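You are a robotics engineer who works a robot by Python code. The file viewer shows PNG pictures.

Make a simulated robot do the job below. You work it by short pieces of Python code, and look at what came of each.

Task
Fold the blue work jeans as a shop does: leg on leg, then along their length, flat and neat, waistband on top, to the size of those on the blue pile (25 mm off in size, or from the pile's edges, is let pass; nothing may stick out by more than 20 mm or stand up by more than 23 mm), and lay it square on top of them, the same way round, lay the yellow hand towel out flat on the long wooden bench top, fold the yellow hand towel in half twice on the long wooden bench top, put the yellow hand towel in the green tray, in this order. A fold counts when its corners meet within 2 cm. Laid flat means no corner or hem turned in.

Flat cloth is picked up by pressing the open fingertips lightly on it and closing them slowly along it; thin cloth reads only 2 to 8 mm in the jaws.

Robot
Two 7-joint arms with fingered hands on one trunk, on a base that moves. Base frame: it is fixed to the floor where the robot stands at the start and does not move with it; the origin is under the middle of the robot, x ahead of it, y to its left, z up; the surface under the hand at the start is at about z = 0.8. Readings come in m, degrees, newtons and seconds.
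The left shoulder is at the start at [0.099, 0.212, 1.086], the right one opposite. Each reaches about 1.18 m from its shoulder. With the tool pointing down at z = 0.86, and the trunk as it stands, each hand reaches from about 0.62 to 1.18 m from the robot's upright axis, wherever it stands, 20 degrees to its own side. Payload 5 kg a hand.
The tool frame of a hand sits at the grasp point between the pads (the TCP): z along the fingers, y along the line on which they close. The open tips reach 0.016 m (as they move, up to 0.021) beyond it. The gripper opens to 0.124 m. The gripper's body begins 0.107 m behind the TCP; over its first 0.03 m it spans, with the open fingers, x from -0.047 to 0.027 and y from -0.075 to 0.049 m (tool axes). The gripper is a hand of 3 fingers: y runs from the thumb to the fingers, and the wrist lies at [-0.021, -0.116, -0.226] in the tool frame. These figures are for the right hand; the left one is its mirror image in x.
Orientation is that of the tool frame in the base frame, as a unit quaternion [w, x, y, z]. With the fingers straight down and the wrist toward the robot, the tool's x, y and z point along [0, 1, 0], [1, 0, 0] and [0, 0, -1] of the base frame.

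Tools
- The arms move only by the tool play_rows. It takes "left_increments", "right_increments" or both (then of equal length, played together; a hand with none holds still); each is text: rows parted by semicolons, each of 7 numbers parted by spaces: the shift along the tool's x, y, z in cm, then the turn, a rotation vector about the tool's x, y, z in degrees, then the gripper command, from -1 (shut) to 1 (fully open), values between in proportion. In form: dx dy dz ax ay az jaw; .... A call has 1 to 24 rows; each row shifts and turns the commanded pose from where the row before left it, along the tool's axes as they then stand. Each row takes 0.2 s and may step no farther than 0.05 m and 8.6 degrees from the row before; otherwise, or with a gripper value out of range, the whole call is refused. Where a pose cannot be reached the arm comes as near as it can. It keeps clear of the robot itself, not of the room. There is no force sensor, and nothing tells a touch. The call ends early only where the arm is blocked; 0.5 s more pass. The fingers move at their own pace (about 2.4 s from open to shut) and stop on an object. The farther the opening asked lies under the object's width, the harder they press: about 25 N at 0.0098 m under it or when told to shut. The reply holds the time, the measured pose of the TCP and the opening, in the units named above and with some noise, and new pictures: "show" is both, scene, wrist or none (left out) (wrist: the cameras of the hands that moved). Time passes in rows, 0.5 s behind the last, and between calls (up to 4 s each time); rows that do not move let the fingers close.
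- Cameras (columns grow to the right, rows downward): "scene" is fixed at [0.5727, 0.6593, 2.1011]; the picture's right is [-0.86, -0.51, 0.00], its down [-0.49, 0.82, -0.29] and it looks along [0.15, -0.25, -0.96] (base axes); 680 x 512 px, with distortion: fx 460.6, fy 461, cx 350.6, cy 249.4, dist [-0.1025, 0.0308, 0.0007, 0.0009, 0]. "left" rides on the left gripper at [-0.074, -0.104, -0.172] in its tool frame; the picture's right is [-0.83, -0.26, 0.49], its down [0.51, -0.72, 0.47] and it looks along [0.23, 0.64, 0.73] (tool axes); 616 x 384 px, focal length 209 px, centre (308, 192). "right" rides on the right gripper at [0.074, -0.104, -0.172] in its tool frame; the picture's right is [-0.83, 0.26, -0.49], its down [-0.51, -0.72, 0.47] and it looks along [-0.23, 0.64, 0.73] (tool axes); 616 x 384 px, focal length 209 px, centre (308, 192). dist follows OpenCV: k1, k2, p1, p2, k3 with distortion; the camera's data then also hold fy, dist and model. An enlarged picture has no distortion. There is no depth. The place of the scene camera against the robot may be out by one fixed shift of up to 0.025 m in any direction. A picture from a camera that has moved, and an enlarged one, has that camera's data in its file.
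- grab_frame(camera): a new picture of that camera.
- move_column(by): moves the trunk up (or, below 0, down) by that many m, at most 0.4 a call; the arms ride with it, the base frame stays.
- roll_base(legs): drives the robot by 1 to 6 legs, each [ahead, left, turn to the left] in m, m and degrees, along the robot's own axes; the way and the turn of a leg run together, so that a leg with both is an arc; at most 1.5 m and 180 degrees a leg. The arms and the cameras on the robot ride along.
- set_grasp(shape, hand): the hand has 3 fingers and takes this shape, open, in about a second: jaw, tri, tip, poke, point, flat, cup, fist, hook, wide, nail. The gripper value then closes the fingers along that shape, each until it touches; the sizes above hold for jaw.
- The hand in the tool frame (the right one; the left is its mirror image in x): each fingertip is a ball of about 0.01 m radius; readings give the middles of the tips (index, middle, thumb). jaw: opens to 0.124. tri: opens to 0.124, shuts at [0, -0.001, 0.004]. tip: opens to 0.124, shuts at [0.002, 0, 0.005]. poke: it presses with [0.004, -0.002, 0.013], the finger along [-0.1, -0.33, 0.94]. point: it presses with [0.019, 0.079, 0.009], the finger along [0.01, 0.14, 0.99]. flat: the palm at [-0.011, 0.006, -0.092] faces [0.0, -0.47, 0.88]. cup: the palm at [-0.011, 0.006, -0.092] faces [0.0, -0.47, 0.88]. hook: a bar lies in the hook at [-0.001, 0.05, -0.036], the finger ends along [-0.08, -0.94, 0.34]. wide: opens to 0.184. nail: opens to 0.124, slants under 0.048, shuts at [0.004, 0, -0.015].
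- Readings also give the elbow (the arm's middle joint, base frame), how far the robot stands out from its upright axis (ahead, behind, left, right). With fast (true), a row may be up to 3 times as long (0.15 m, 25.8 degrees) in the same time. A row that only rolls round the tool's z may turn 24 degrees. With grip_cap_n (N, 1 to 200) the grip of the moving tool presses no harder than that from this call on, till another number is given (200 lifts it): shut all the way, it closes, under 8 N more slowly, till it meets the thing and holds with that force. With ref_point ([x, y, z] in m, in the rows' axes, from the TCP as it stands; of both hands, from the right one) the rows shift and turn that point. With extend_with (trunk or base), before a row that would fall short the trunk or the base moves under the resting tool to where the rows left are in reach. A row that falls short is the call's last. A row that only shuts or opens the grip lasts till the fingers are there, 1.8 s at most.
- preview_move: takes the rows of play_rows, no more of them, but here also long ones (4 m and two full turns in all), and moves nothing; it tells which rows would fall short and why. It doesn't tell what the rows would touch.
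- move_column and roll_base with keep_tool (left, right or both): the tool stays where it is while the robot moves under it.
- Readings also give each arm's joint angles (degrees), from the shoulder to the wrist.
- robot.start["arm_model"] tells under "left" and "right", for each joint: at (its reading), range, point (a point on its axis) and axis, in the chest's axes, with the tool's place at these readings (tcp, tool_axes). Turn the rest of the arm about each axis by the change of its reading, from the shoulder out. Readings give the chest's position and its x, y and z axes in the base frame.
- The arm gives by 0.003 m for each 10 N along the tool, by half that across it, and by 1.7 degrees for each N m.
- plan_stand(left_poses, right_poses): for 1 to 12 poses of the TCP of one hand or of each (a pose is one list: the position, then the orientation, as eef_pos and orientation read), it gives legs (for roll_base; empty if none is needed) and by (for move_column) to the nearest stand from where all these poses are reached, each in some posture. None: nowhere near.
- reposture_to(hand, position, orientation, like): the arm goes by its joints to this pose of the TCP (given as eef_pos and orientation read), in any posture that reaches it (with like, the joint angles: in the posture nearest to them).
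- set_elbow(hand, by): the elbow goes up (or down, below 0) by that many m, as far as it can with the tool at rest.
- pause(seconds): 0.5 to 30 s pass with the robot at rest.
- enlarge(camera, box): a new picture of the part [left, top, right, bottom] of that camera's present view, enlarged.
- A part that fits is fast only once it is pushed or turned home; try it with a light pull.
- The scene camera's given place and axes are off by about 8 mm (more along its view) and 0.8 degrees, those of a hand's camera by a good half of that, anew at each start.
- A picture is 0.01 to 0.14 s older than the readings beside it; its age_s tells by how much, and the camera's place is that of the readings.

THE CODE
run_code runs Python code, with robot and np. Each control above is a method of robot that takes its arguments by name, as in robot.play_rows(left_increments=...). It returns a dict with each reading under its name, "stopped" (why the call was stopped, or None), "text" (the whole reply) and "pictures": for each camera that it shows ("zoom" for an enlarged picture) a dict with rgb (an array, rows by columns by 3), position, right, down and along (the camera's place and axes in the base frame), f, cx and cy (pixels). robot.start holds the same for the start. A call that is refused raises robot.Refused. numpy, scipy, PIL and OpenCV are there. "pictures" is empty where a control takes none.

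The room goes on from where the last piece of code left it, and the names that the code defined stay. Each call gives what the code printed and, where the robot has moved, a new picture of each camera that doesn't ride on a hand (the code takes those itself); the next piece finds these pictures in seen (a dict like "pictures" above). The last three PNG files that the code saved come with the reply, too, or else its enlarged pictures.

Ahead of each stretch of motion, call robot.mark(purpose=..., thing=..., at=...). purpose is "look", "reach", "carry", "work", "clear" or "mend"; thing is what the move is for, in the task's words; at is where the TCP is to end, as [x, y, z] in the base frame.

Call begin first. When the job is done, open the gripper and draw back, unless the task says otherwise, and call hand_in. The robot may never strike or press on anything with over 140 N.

Request:
begin()

```text
The code runs in /workdir/runs/start0.
clock: 0.0
left_eef_pos: [0.4858, 0.5557, 1.1048]
left_orientation: [-0.001, 0.707, 0.707, 0.0]
left_opening: 0.1235
left_shape: jaw
left_fingertips: [[-0.0094, 0.0709, 0.0041], [0.0159, 0.0715, 0.005], [0.0004, -0.0718, 0.0021]]
left_joint angles: [29.8, 74.8, 56.0, 120.9, 86.3, -105.5, 18.8]
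left_elbow: [0.1084, 0.6816, 0.9896]
right_eef_pos: [0.7531, -0.0286, 1.1191]
right_orientation: [0.0, 0.707, 0.707, -0.001]
right_opening: 0.1236
right_shape: jaw
right_fingertips: [[0.0092, 0.0704, 0.0042], [-0.016, 0.0725, 0.0051], [0.0, -0.0719, 0.0027]]
right_joint angles: [120.4, 23.9, -48.9, 104.8, 54.2, -115.2, 58.2]
right_elbow: [0.5497, -0.3833, 1.0628]
trunk travel left (down, up): [-0.275, 0.288]
robot x, y, heading: [0.0041, -0.0007, 0.1]
stands out: [0.849, 0.297, 0.761, 0.47]
chest position: [0.0834, -0.0005, 1.0986]
chest axes: [[0.8074, 0.0, -0.59], [0.0, 1.0, 0.0], [0.59, 0.0, 0.8074]]
at 0 s; pictures: scene
```

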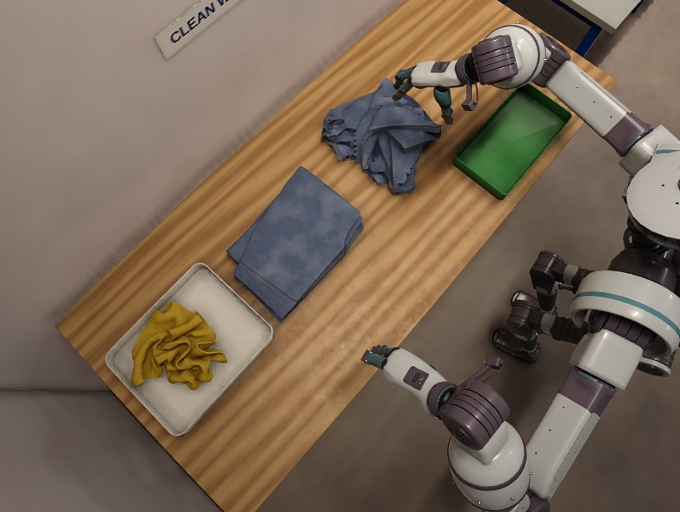

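```python
import numpy as np, cv2, json
from PIL import Image
print(robot.start.keys())
p=robot.start['pictures']['scene']
print({k:(v if k!='rgb' else v.shape) for k,v in p.items()})
print(robot.start['text'])
print(robot.start['arm_model'])
r=robot.enlarge(camera='scene',box=[300,50,470,220])
print({k:(v if k!='rgb' else v.shape) for k,v in r['pictures']['zoom'].items()})
Image.fromarray(r['pictures']['zoom']['rgb']).save('a.png')
r=robot.enlarge(camera='scene',box=[210,155,380,325])
Image.fromarray(r['pictures']['zoom']['rgb']).save('b.png')
r=robot.enlarge(camera='scene',box=[95,255,285,445])
Image.fromarray(r['pictures']['zoom']['rgb']).save('c.png')
```

```text
dict_keys(['stopped', 'text', 'clock', 'left_eef_pos', 'left_orientation', 'left_opening', 'left_shape', 'left_fingertips', 'left_joint angles', 'left_elbow', 'right_eef_pos', 'right_orientation', 'right_opening', 'right_shape', 'right_fingertips', 'right_joint angles', 'right_elbow', 'trunk travel left (down, up)', 'robot x, y, heading', 'stands out', 'chest position', 'chest axes', 'pictures', 'arm_model'])
{'position': array([0.5727, 0.6593, 2.1011]), 'right': array([-0.8609, -0.5088,  0.    ]), 'down': array([-0.487 ,  0.824 , -0.2896]), 'along': array([ 0.1474, -0.2493, -0.9571]), 'f': 460.6, 'cx': 350.6, 'cy': 249.4, 'fy': 461.0, 'dist': array([-0.1025,  0.0308,  0.0007,  0.0009,  0.    ]), 'model': 'radial', 'age_s': 0.131, 'rgb': (512, 680, 3)}
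clock: 0.0
left_eef_pos: [0.4858, 0.5557, 1.1048]
left_orientation: [-0.001, 0.707, 0.707, 0.0]
left_opening: 0.1235
left_shape: jaw
left_fingertips: [[-0.0094, 0.0709, 0.0041], [0.0159, 0.0715, 0.005], [0.0004, -0.0718, 0.0021]]
left_joint angles: [29.8, 74.8, 56.0, 120.9, 86.3, -105.5, 18.8]
left_elbow: [0.1084, 0.6816, 0.9896]
right_eef_pos: [0.7531, -0.0286, 1.1191]
right_orientation: [0.0, 0.707, 0.707, -0.001]
right_opening: 0.1236
right_shape: jaw
right_fingertips: [[0.0092, 0.0704, 0.0042], [-0.016, 0.0725, 0.0051], [0.0, -0.0719, 0.0027]]
right_joint angles: [120.4, 23.9, -48.9, 104.8, 54.2, -115.2, 58.2]
right_elbow: [0.5497, -0.3833, 1.0628]
trunk travel left (down, up): [-0.275, 0.288]
robot x, y, heading: [0.0041, -0.0007, 0.1]
stands out: [0.849, 0.297, 0.761, 0.47]
chest position: [0.0834, -0.0005, 1.0986]
chest axes: [[0.8074, 0.0, -0.59], [0.0, 1.0, 0.0], [0.59, 0.0, 0.8074]]
{'left': {'at': [29.79, 74.82, 56.0, 120.94, 86.34, -105.5, 18.77], 'range': [[-66.0, 170.0], [-23.0, 147.0], [-147.0, 147.0], [2.0, 144.0], [-164.0, 164.0], [-115.0, 115.0], [-172.0, 172.0]], 'point': [[0.02, 0.1279, 0.0], [0.02, 0.2117, 0.0], [0.0387, 0.3502, -0.0326], [0.0854, 0.6812, -0.0738], [0.0922, 0.6712, 0.0715], [0.0947, 0.5781, 0.357], [0.1474, 0.5781, 0.341]], 'axis': [[0.0, -1.0, 0.0], [0.8679, 0.0, 0.4968], [-0.1301, -0.9651, 0.2273], [0.9876, -0.1464, -0.0565], [-0.0084, 0.31, -0.9507], [-0.0934, -0.9468, -0.3079], [-0.9571, 0.0002, 0.2897]], 'slides': [False, False, False, False, False, False, False], 'tcp': [0.3213, 0.5567, 0.2432], 'tool_axes': [[0.0001, 1.0, -0.0001], [0.8074, 0.0, 0.59], [0.59, -0.0002, -0.8074]]}, 'right': {'at': [120.39, 23.94, -48.85, 104.82, 54.19, -115.17, 58.19], 'range': [[-66.0, 170.0], [-23.0, 147.0], [-147.0, 147.0], [2.0, 144.0], [-164.0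, 164.0], [-115.0, 115.0], [-172.0, 172.0]], 'point': [[0.02, -0.128, 0.0], [0.02, -0.2117, 0.0], [0.1331, -0.27, 0.0664], [0.3947, -0.3811, 0.2471], [0.3834, -0.2802, 0.3518], [0.3027, -0.0493, 0.5259], [0.3554, -0.0493, 0.5099]], 'axis': [[0.0, -1.0, 0.0], [0.5059, 0.0, -0.8626], [0.7884, -0.4058, 0.4624], [-0.6112, -0.6014, 0.5145], [-0.2687, 0.7691, 0.5799], [0.2461, -0.5272, 0.8133], [0.9571, -0.0001, -0.2897]], 'slides': [False, False, False, False, False, False, False], 'tcp': [0.5293, -0.0279, 0.4121], 'tool_axes': [[0.0001, 1.0, 0.0001], [0.8074, -0.0002, 0.59], [0.59, 0.0, -0.8074]]}}
{'position': array([0.5727, 0.6593, 2.1011]), 'right': array([-0.8609, -0.5088,  0.    ]), 'down': array([-0.487 ,  0.824 , -0.2896]), 'along': array([ 0.1474, -0.2493, -0.9571]), 'f': 1349.5, 'cx': 236.5, 'cy': 599.2, 'age_s': 0.131, 'rgb': (513, 680, 3)}
at 0 s; pictures: a.png, b.png, c.png
```

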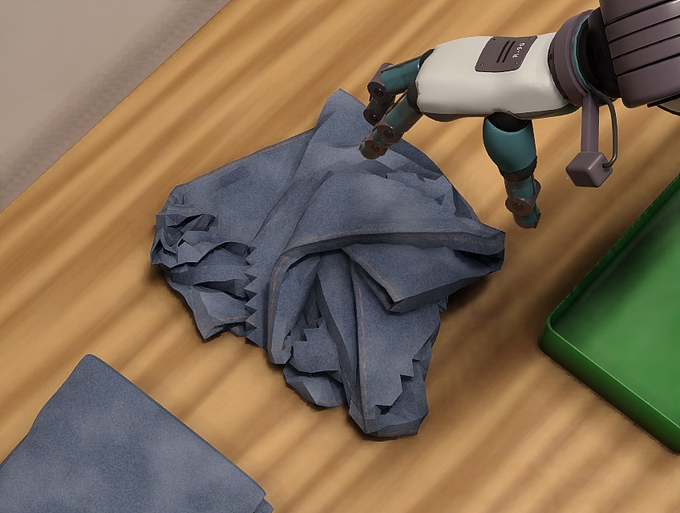

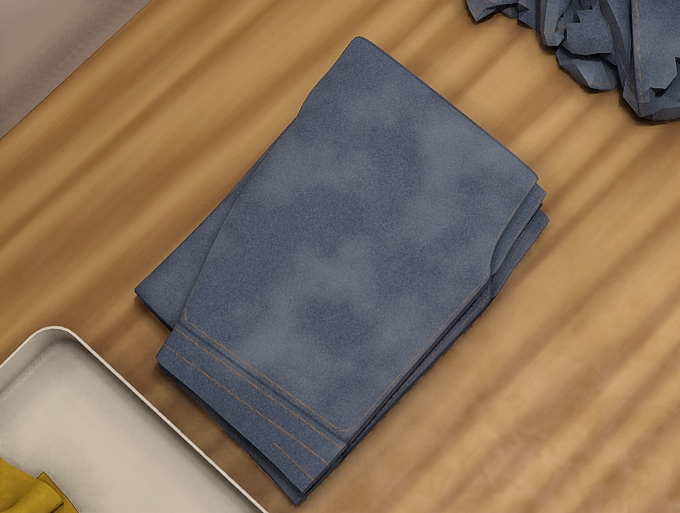

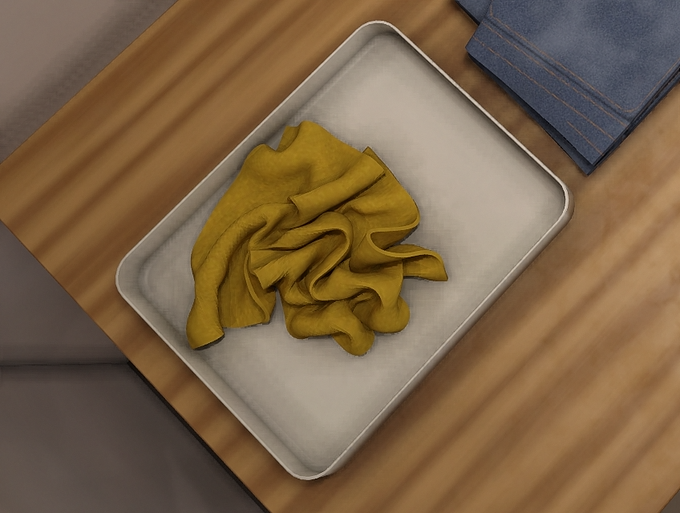

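```python
from scipy.spatial.transform import Rotation as Rot
from PIL import ImageDraw
def camR(p): return np.stack([np.array(p['right']),np.array(p['down']),np.array(p['along'])])
def proj(p,X):
    X=np.asarray(X,float); c=(X-np.array(p['position']))@camR(p).T
    x=c[...,0]/c[...,2]; y=c[...,1]/c[...,2]
    if 'dist' in p and p['dist'] is not None:
        k1,k2,p1,p2,k3=p['dist']; r2=x*x+y*y; k=1+k1*r2+k2*r2**2+k3*r2**3
        x,y=x*k+2*p1*x*y+p2*(r2+2*x*x), y*k+p1*(r2+2*y*y)+2*p2*x*y
    u=p['f']*x+p['cx']; v=p.get('fy',p['f'])*y+p['cy']
    u=np.where(c[...,2]>0,u,-1e4)
    return np.stack([u,v],-1)
def ray(p,uv):
    K=np.array([[p['f'],0,p['cx']],[0,p.get('fy',p['f']),p['cy']],[0,0,1.]])
    d=np.array(p['dist'],float) if 'dist' in p else np.zeros(5)
    n=cv2.undistortPoints(np.array(uv,float).reshape(-1,1,2),K,d).reshape(-1,2)
    v=np.c_[n,np.ones(len(n))]@camR(p)
    return v/np.linalg.norm(v,axis=1,keepdims=True)
def onz(p,uv,z):
    v=ray(p,uv); o=np.array(p['position']); return o+v*((z-o[2])/v[:,2:3])
def top(p,xr,yr,z=0.8,res=0.001,grid=0.05,gamma=1.0):
    # picture: up = +x, left = +y
    xs=np.arange(xr[1],xr[0],-res); ys=np.arange(yr[1],yr[0],-res)
    Y,X=np.meshgrid(ys,xs); uv=proj(p,np.stack([X,Y,np.full_like(X,z)],-1)).astype(np.float32)
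    im=cv2.remap(p['rgb'],uv[...,0],uv[...,1],cv2.INTER_CUBIC)
    if gamma!=1: im=(255*(im/255.)**gamma).astype(np.uint8)
    if grid:
        ov=im.copy()
        for x in np.arange(np.ceil(xr[0]/grid),np.floor(xr[1]/grid)+1)*grid:
            r=int(round((xr[1]-x)/res)); cv2.line(ov,(0,r),(im.shape[1],r),(255,255,255),1)
        for y in np.arange(np.ceil(yr[0]/grid),np.floor(yr[1]/grid)+1)*grid:
            c=int(round((yr[1]-y)/res)); cv2.line(ov,(c,0),(c,im.shape[0]),(255,255,255),1)
        im=cv2.addWeighted(ov,0.25,im,0.75,0)
        for x in np.arange(np.ceil(xr[0]/grid),np.floor(xr[1]/grid)+1)*grid:
            r=int(round((xr[1]-x)/res)); cv2.putText(im,'%.2f'%x,(2,r-2),0,0.4,(255,255,0),1)
        for y in np.arange(np.ceil(yr[0]/grid),np.floor(yr[1]/grid)+1)*grid:
            c=int(round((yr[1]-y)/res)); cv2.putText(im,'%.2f'%y,(c+2,12),0,0.4,(0,255,255),1)
    return im
def save(im,n): Image.fromarray(im).save(n)
S0=robot.grab_frame(camera='scene')['pictures']['scene']
save(top(S0,(0.2,1.3),(-0.7,1.3),res=0.0015,grid=0.1),'a.png')
L=robot.grab_frame(camera='left')['pictures']['left']; Rr=robot.grab_frame(camera='right')['pictures']['right']
save(cv2.resize(L['rgb'],None,fx=2,fy=2),'b.png'); save(cv2.resize(Rr['rgb'],None,fx=2,fy=2),'c.png')
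print({k:v for k,v in L.items() if k!='rgb'}); print({k:v for k,v in Rr.items() if k!='rgb'})
```

```text
{'position': array([0.3827, 0.483 , 1.2766]), 'right': array([-0.2609, -0.8302, -0.4926]), 'down': array([-0.7211,  0.5069, -0.4723]), 'along': array([ 0.6419,  0.232 , -0.7309]), 'f': 208.9, 'cx': 308.0, 'cy': 192.0, 'age_s': 0.119}
{'position': array([0.6493, 0.0456, 1.2896]), 'right': array([ 0.2613, -0.8302,  0.4924]), 'down': array([-0.7231, -0.5063, -0.47  ]), 'along': array([ 0.6395, -0.2332, -0.7326]), 'f': 208.9, 'cx': 308.0, 'cy': 192.0, 'age_s': 0.139}
at 0 s; pictures: a.png, b.png, c.png
```

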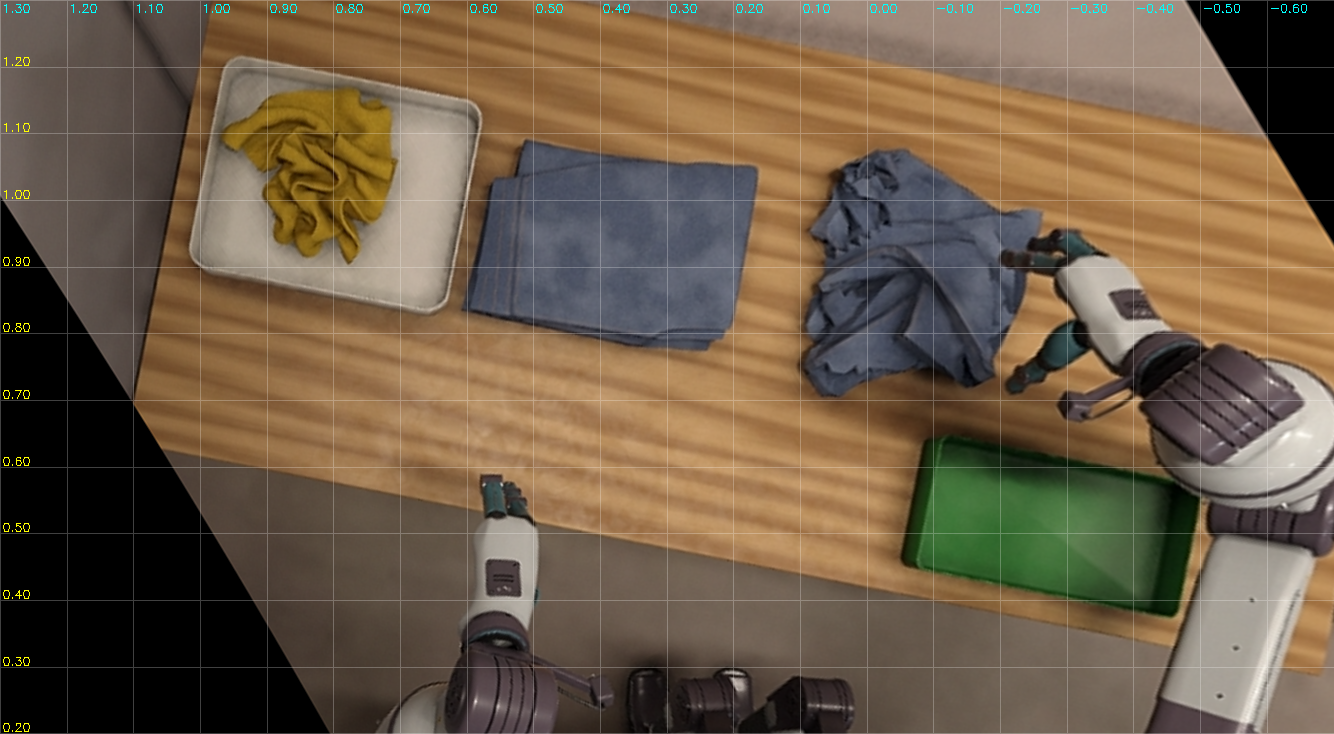

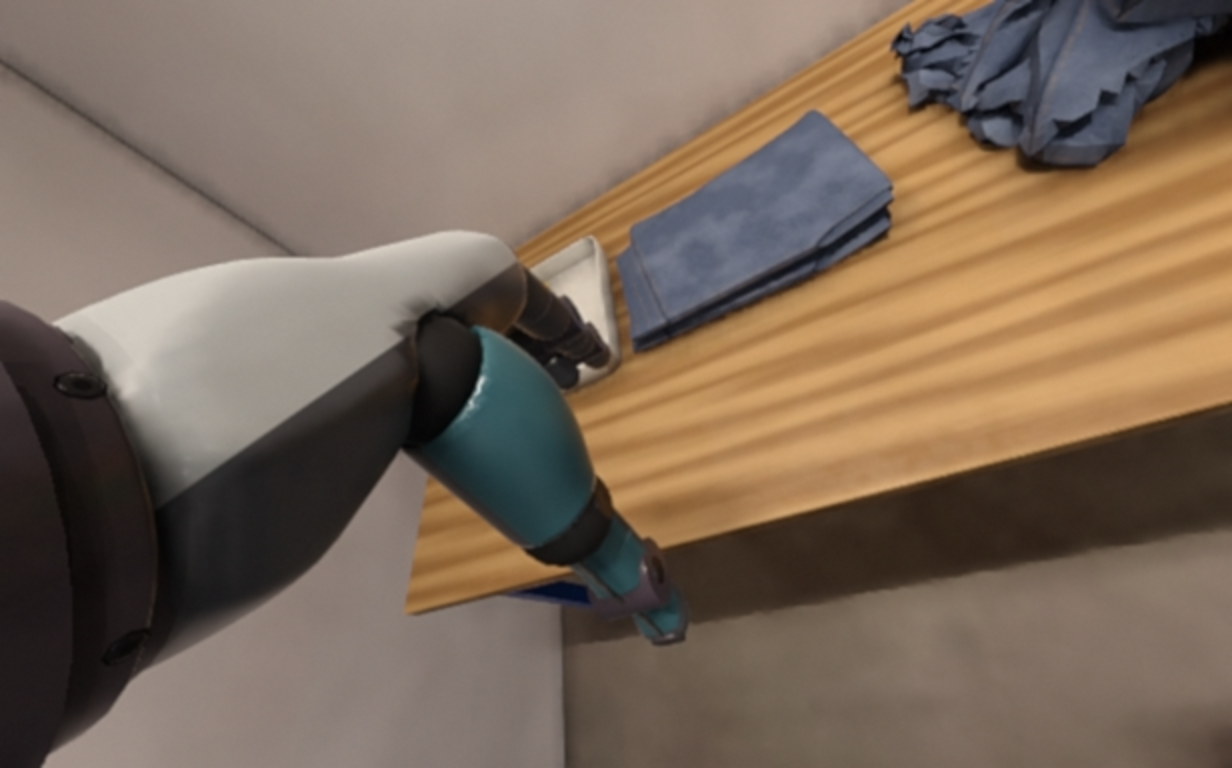

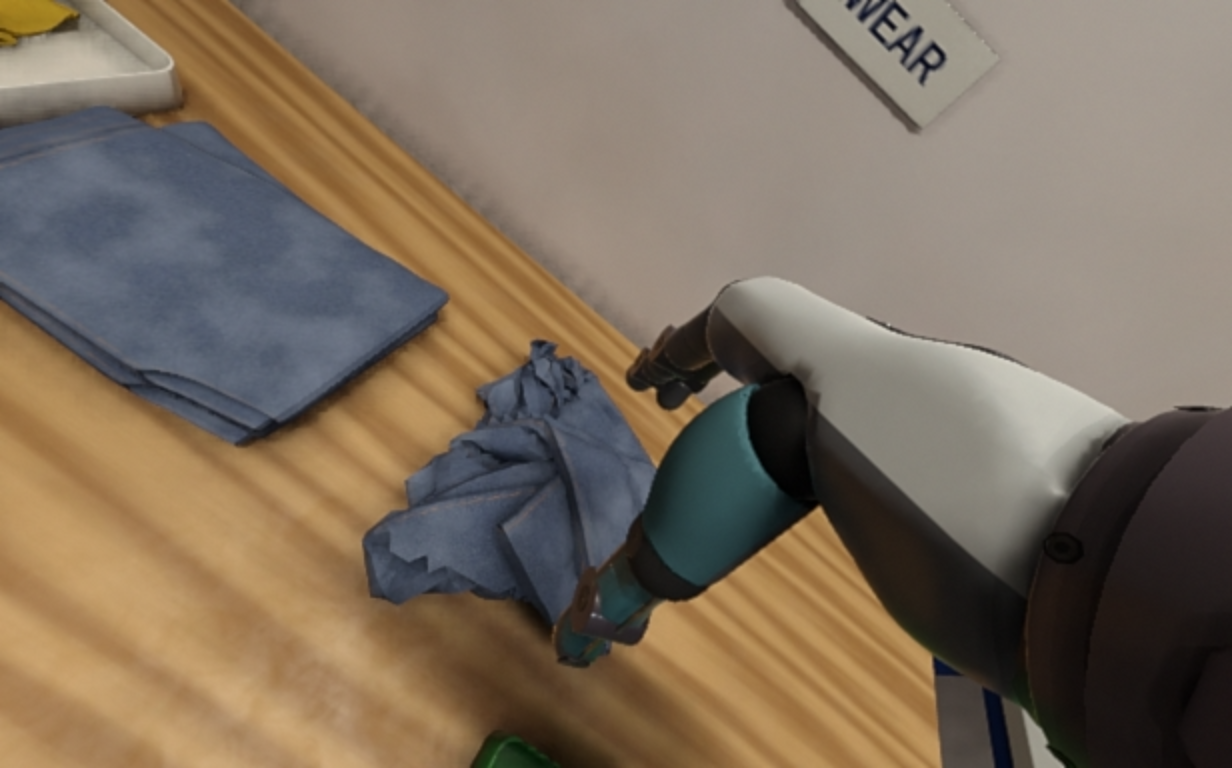

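```python
def bright(im,g=0.7): return (255*(im/255.)**g).astype(np.uint8)
def zoom(cam,box,name=None,g=0.75,k=1.6):
    z=robot.enlarge(camera=cam,box=[int(b) for b in box])['pictures']['zoom']
    if name: save(cv2.resize(bright(z['rgb'],g),None,fx=k,fy=k,interpolation=cv2.INTER_CUBIC),name)
    return z
Z1=zoom('scene',[315,72,450,200],'a.png',k=2)
Z2=zoom('right',[170,160,340,330],'b.png',k=2)
Z3=zoom('left',[436,0,616,110],'c.png',k=2)
```

```text
at 0 s; pictures: a.png, b.png, c.png
```

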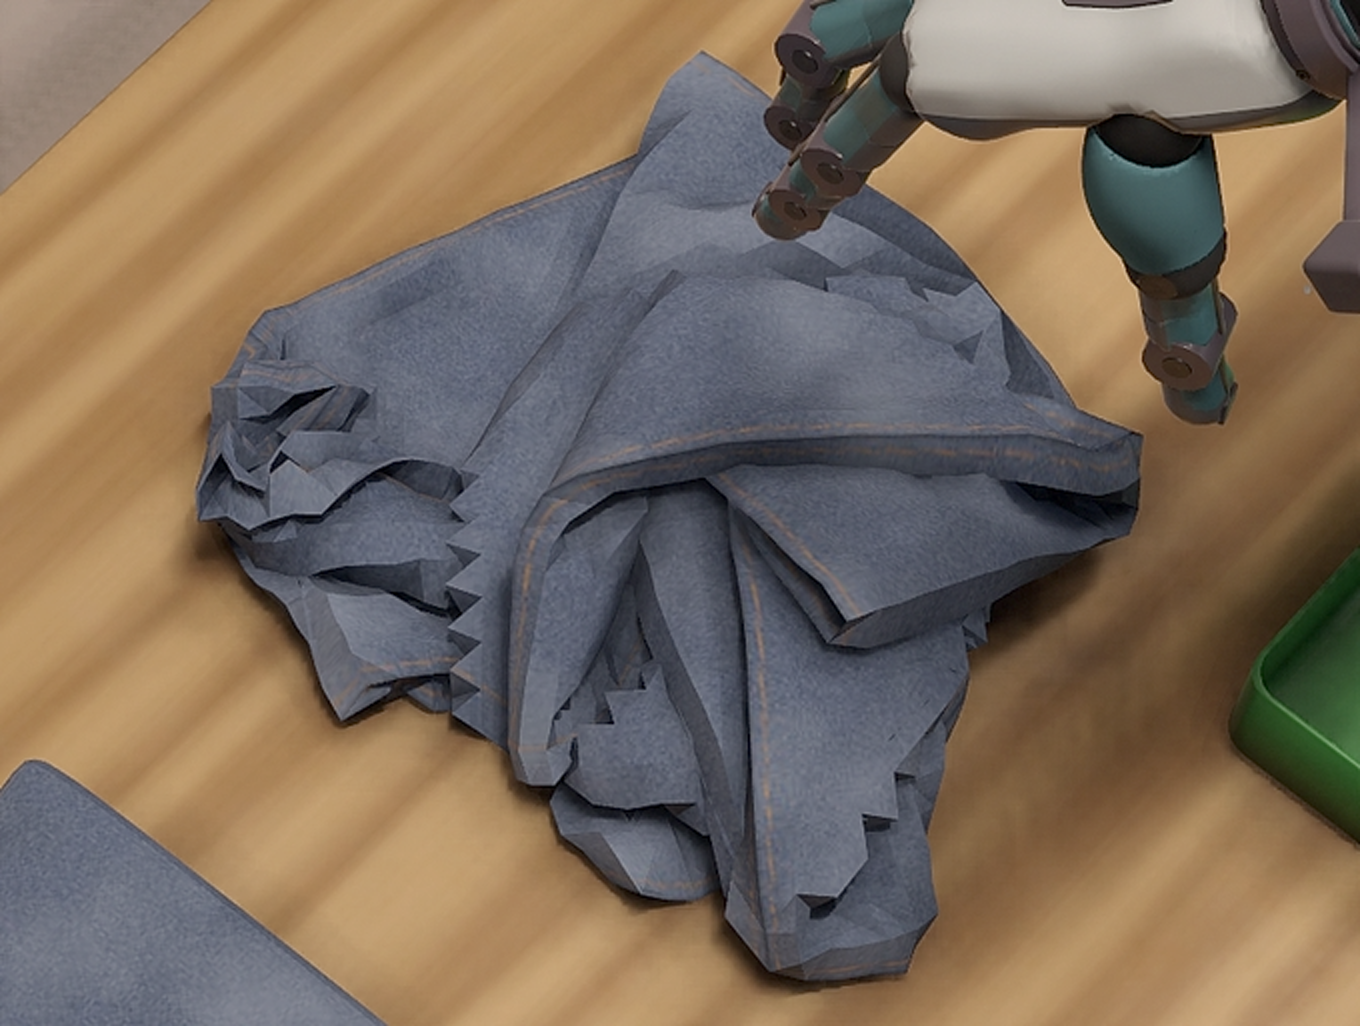

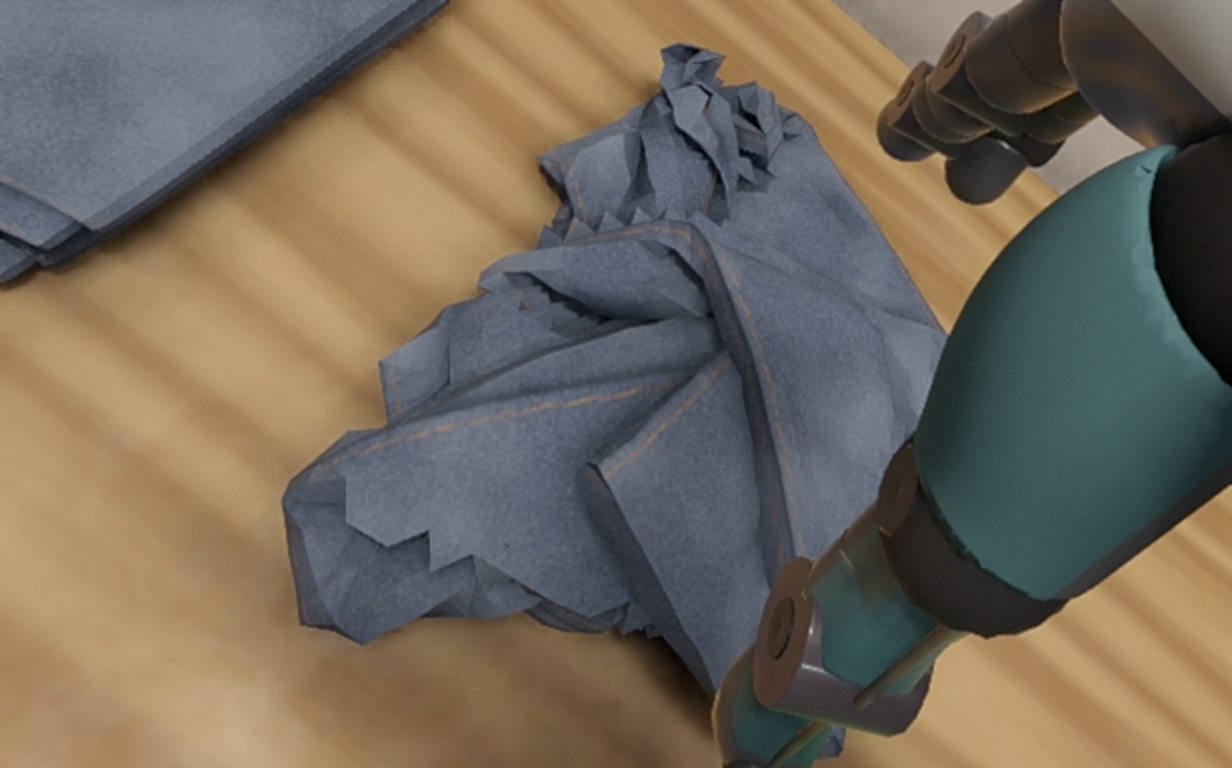

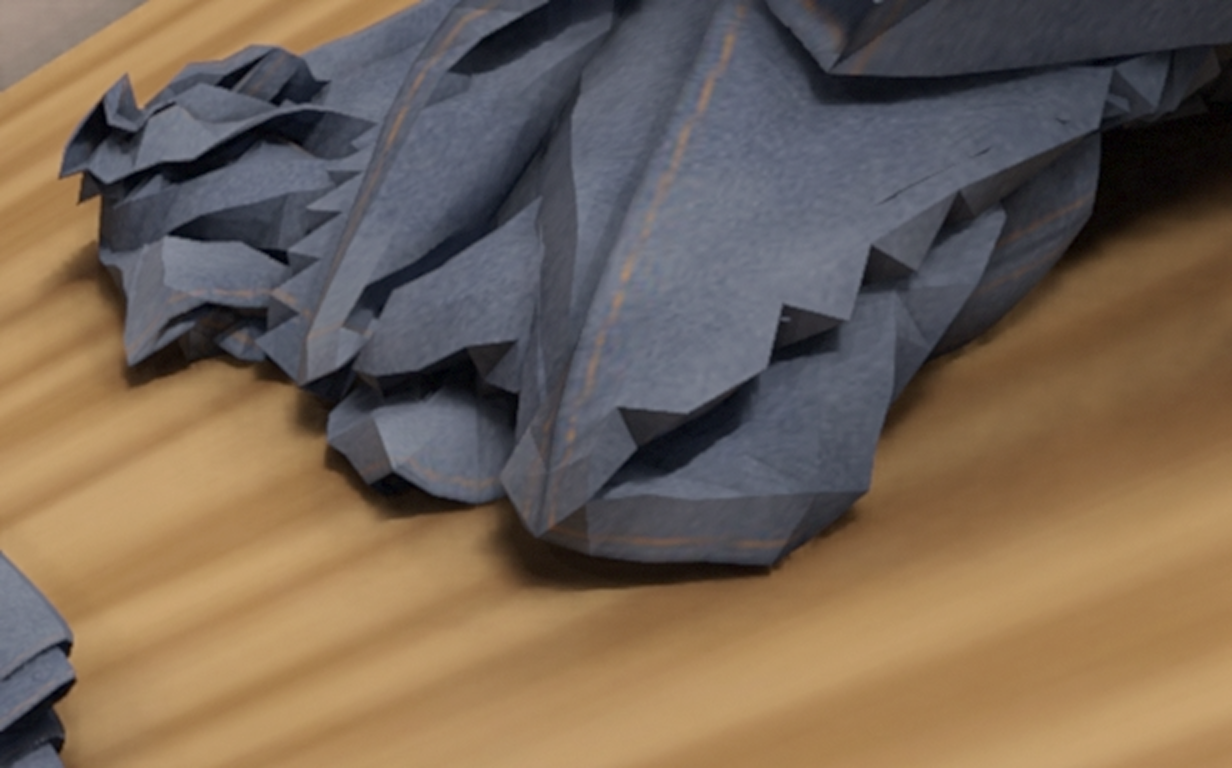

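```python
def q2R(q): return Rot.from_quat([q[1],q[2],q[3],q[0]]).as_matrix()
def R2q(R):
    q=Rot.from_matrix(R).as_quat(); return [float(q[3]),float(q[0]),float(q[1]),float(q[2])]
ST=robot.start
def tips(st,h): return np.array(st[h+'_eef_pos'])+np.array(st[h+'_fingertips'])@q2R(st[h+'_orientation']).T
def marks(z,pts,k=2,g=0.75,rad=0.01):
    im=cv2.resize(bright(z['rgb'],g),None,fx=k,fy=k,interpolation=cv2.INTER_CUBIC)
    for P in pts:
        uv=(proj(z,P)+0.5)*k-0.5; d=(np.array(P)-z['position'])@np.array(z['along'])
        cv2.circle(im,(int(uv[0]),int(uv[1])),max(2,int(rad*z['f']*k/d)),(255,0,0),1)
    return im
za=zoom('scene',[380,60,480,135]); save(marks(za,tips(ST,'right')),'a.png'); print(proj(za,tips(ST,'right'))*2)
zb=zoom('scene',[345,320,445,395]); save(marks(zb,tips(ST,'left')),'b.png'); print(proj(zb,tips(ST,'left'))*2)
Z4=zoom('scene',[315,95,385,165],'c.png',k=2)
```

```text
[[299.74047232 463.1527832 ]
 [352.35275568 365.04957761]
 [985.27200666 750.29946842]]
[[ 525.14307084  335.2570926 ]
 [ 443.21928635  473.46455832]
 [1295.6203255   864.57048567]]
at 0 s; pictures: a.png, b.png, c.png
```

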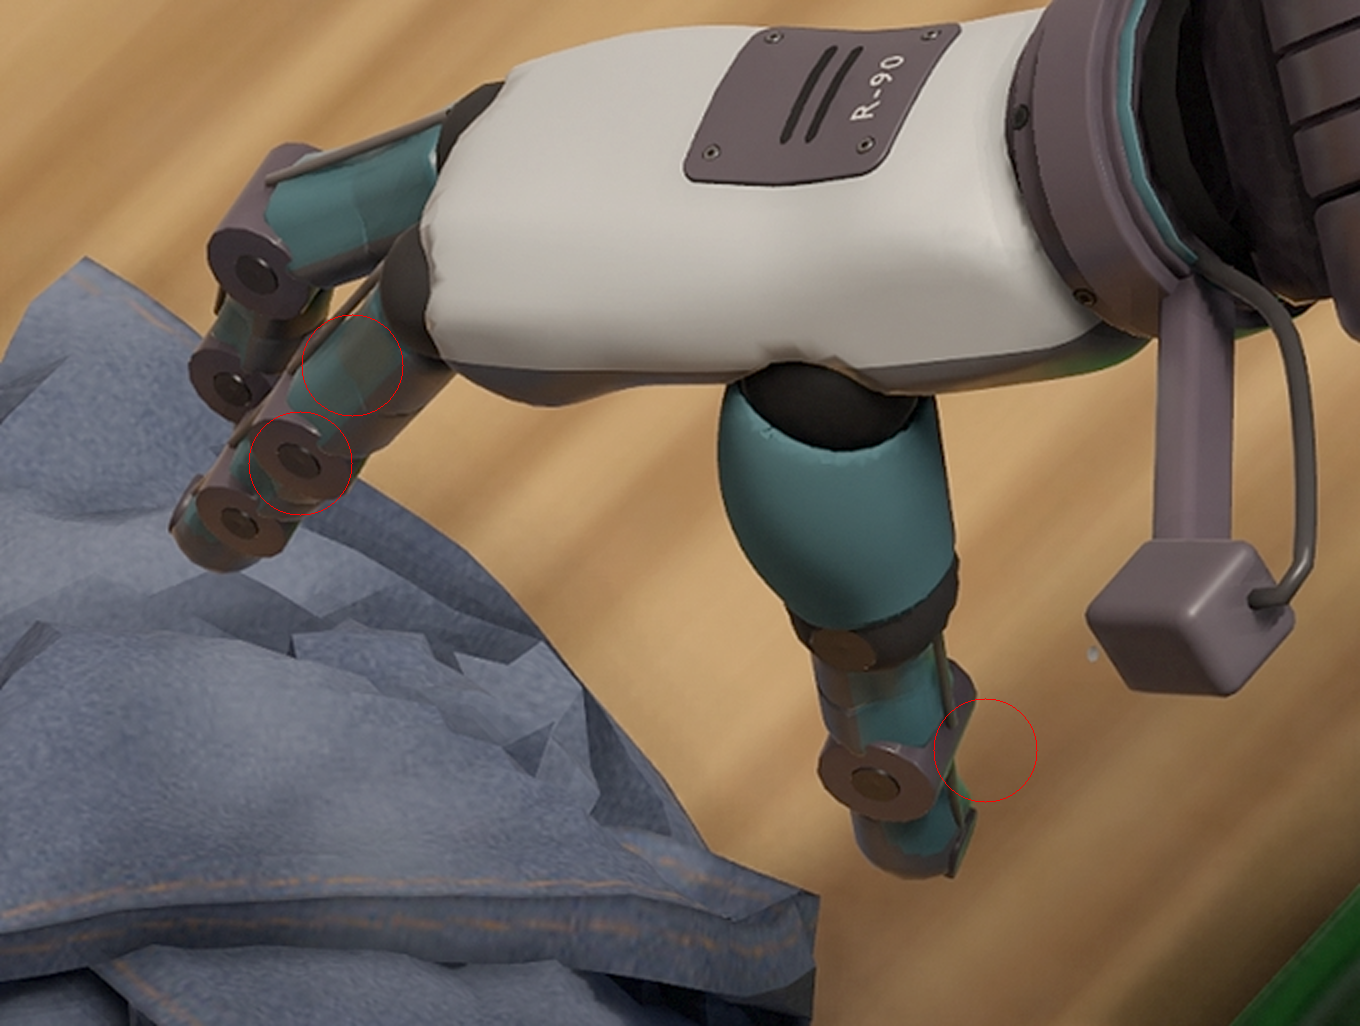

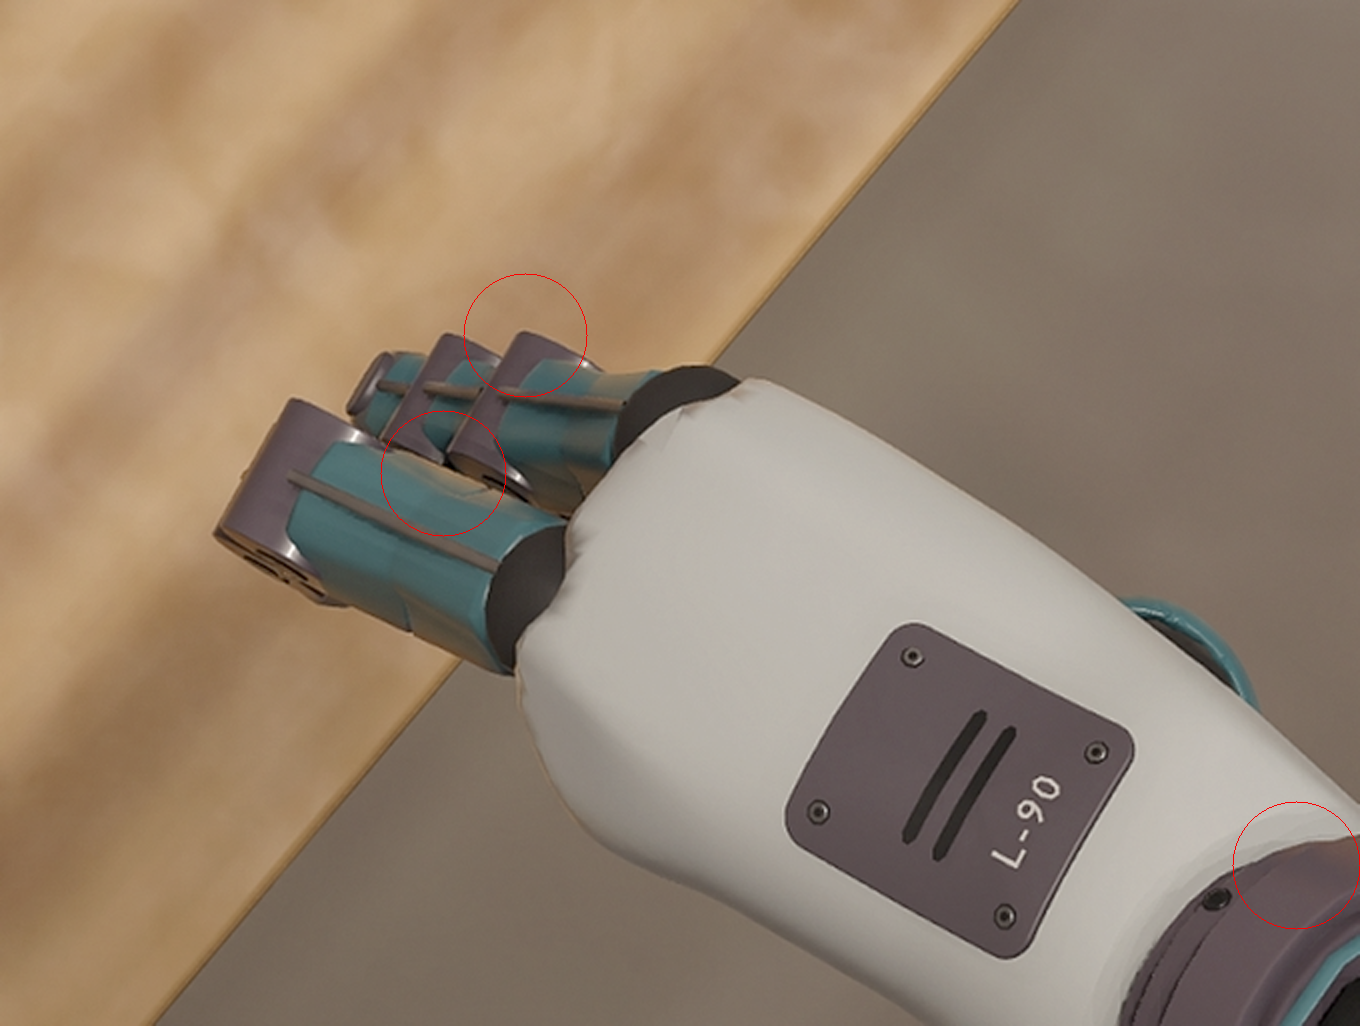

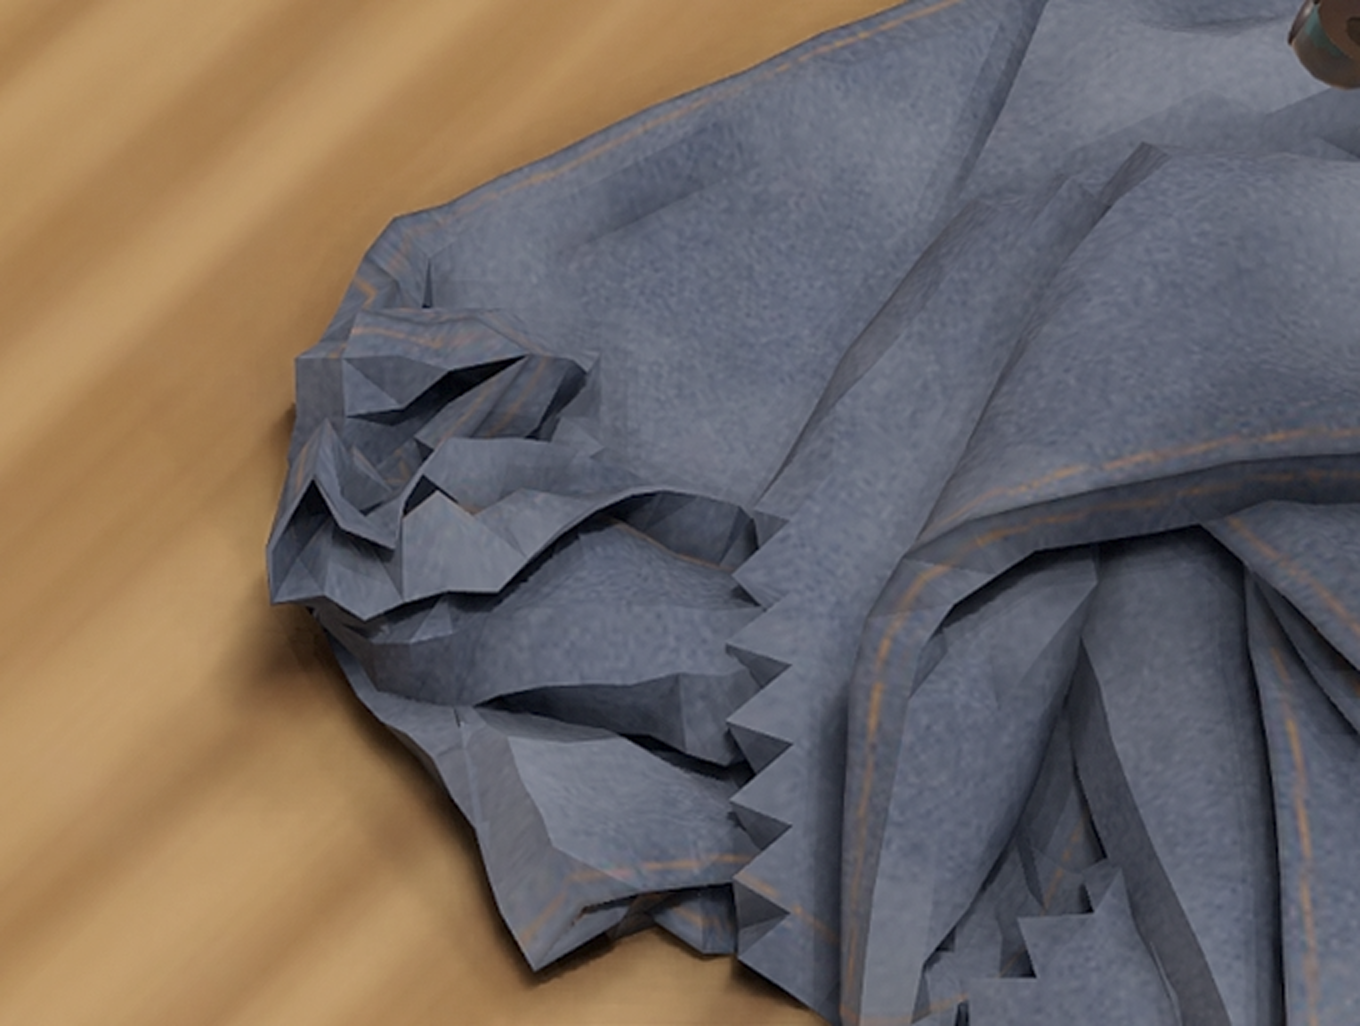

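```python
Zp=zoom('scene',[215,160,375,325],'a.png',k=2)
Zl=zoom('left',[295,45,465,185],'b.png',k=2)
Zr=zoom('right',[0,20,240,235],'c.png',k=2)
for z in (Zp,Zl,Zr,Z1,Z2,Z3): print(z['rgb'].shape,z['f'],z['cx'],z['cy'])
```

```text
(513, 680, 3) 1415.3 513.7 278.2
(384, 616, 3) 573.0 110.5 403.2
(384, 616, 3) 373.1 550.1 307.2
(513, 680, 3) 1798.4 212.9 706.2
(384, 616, 3) 471.8 427.7 72.3
(384, 616, 3) 714.9 -438.0 657.1
at 0 s; pictures: a.png, b.png, c.png
```

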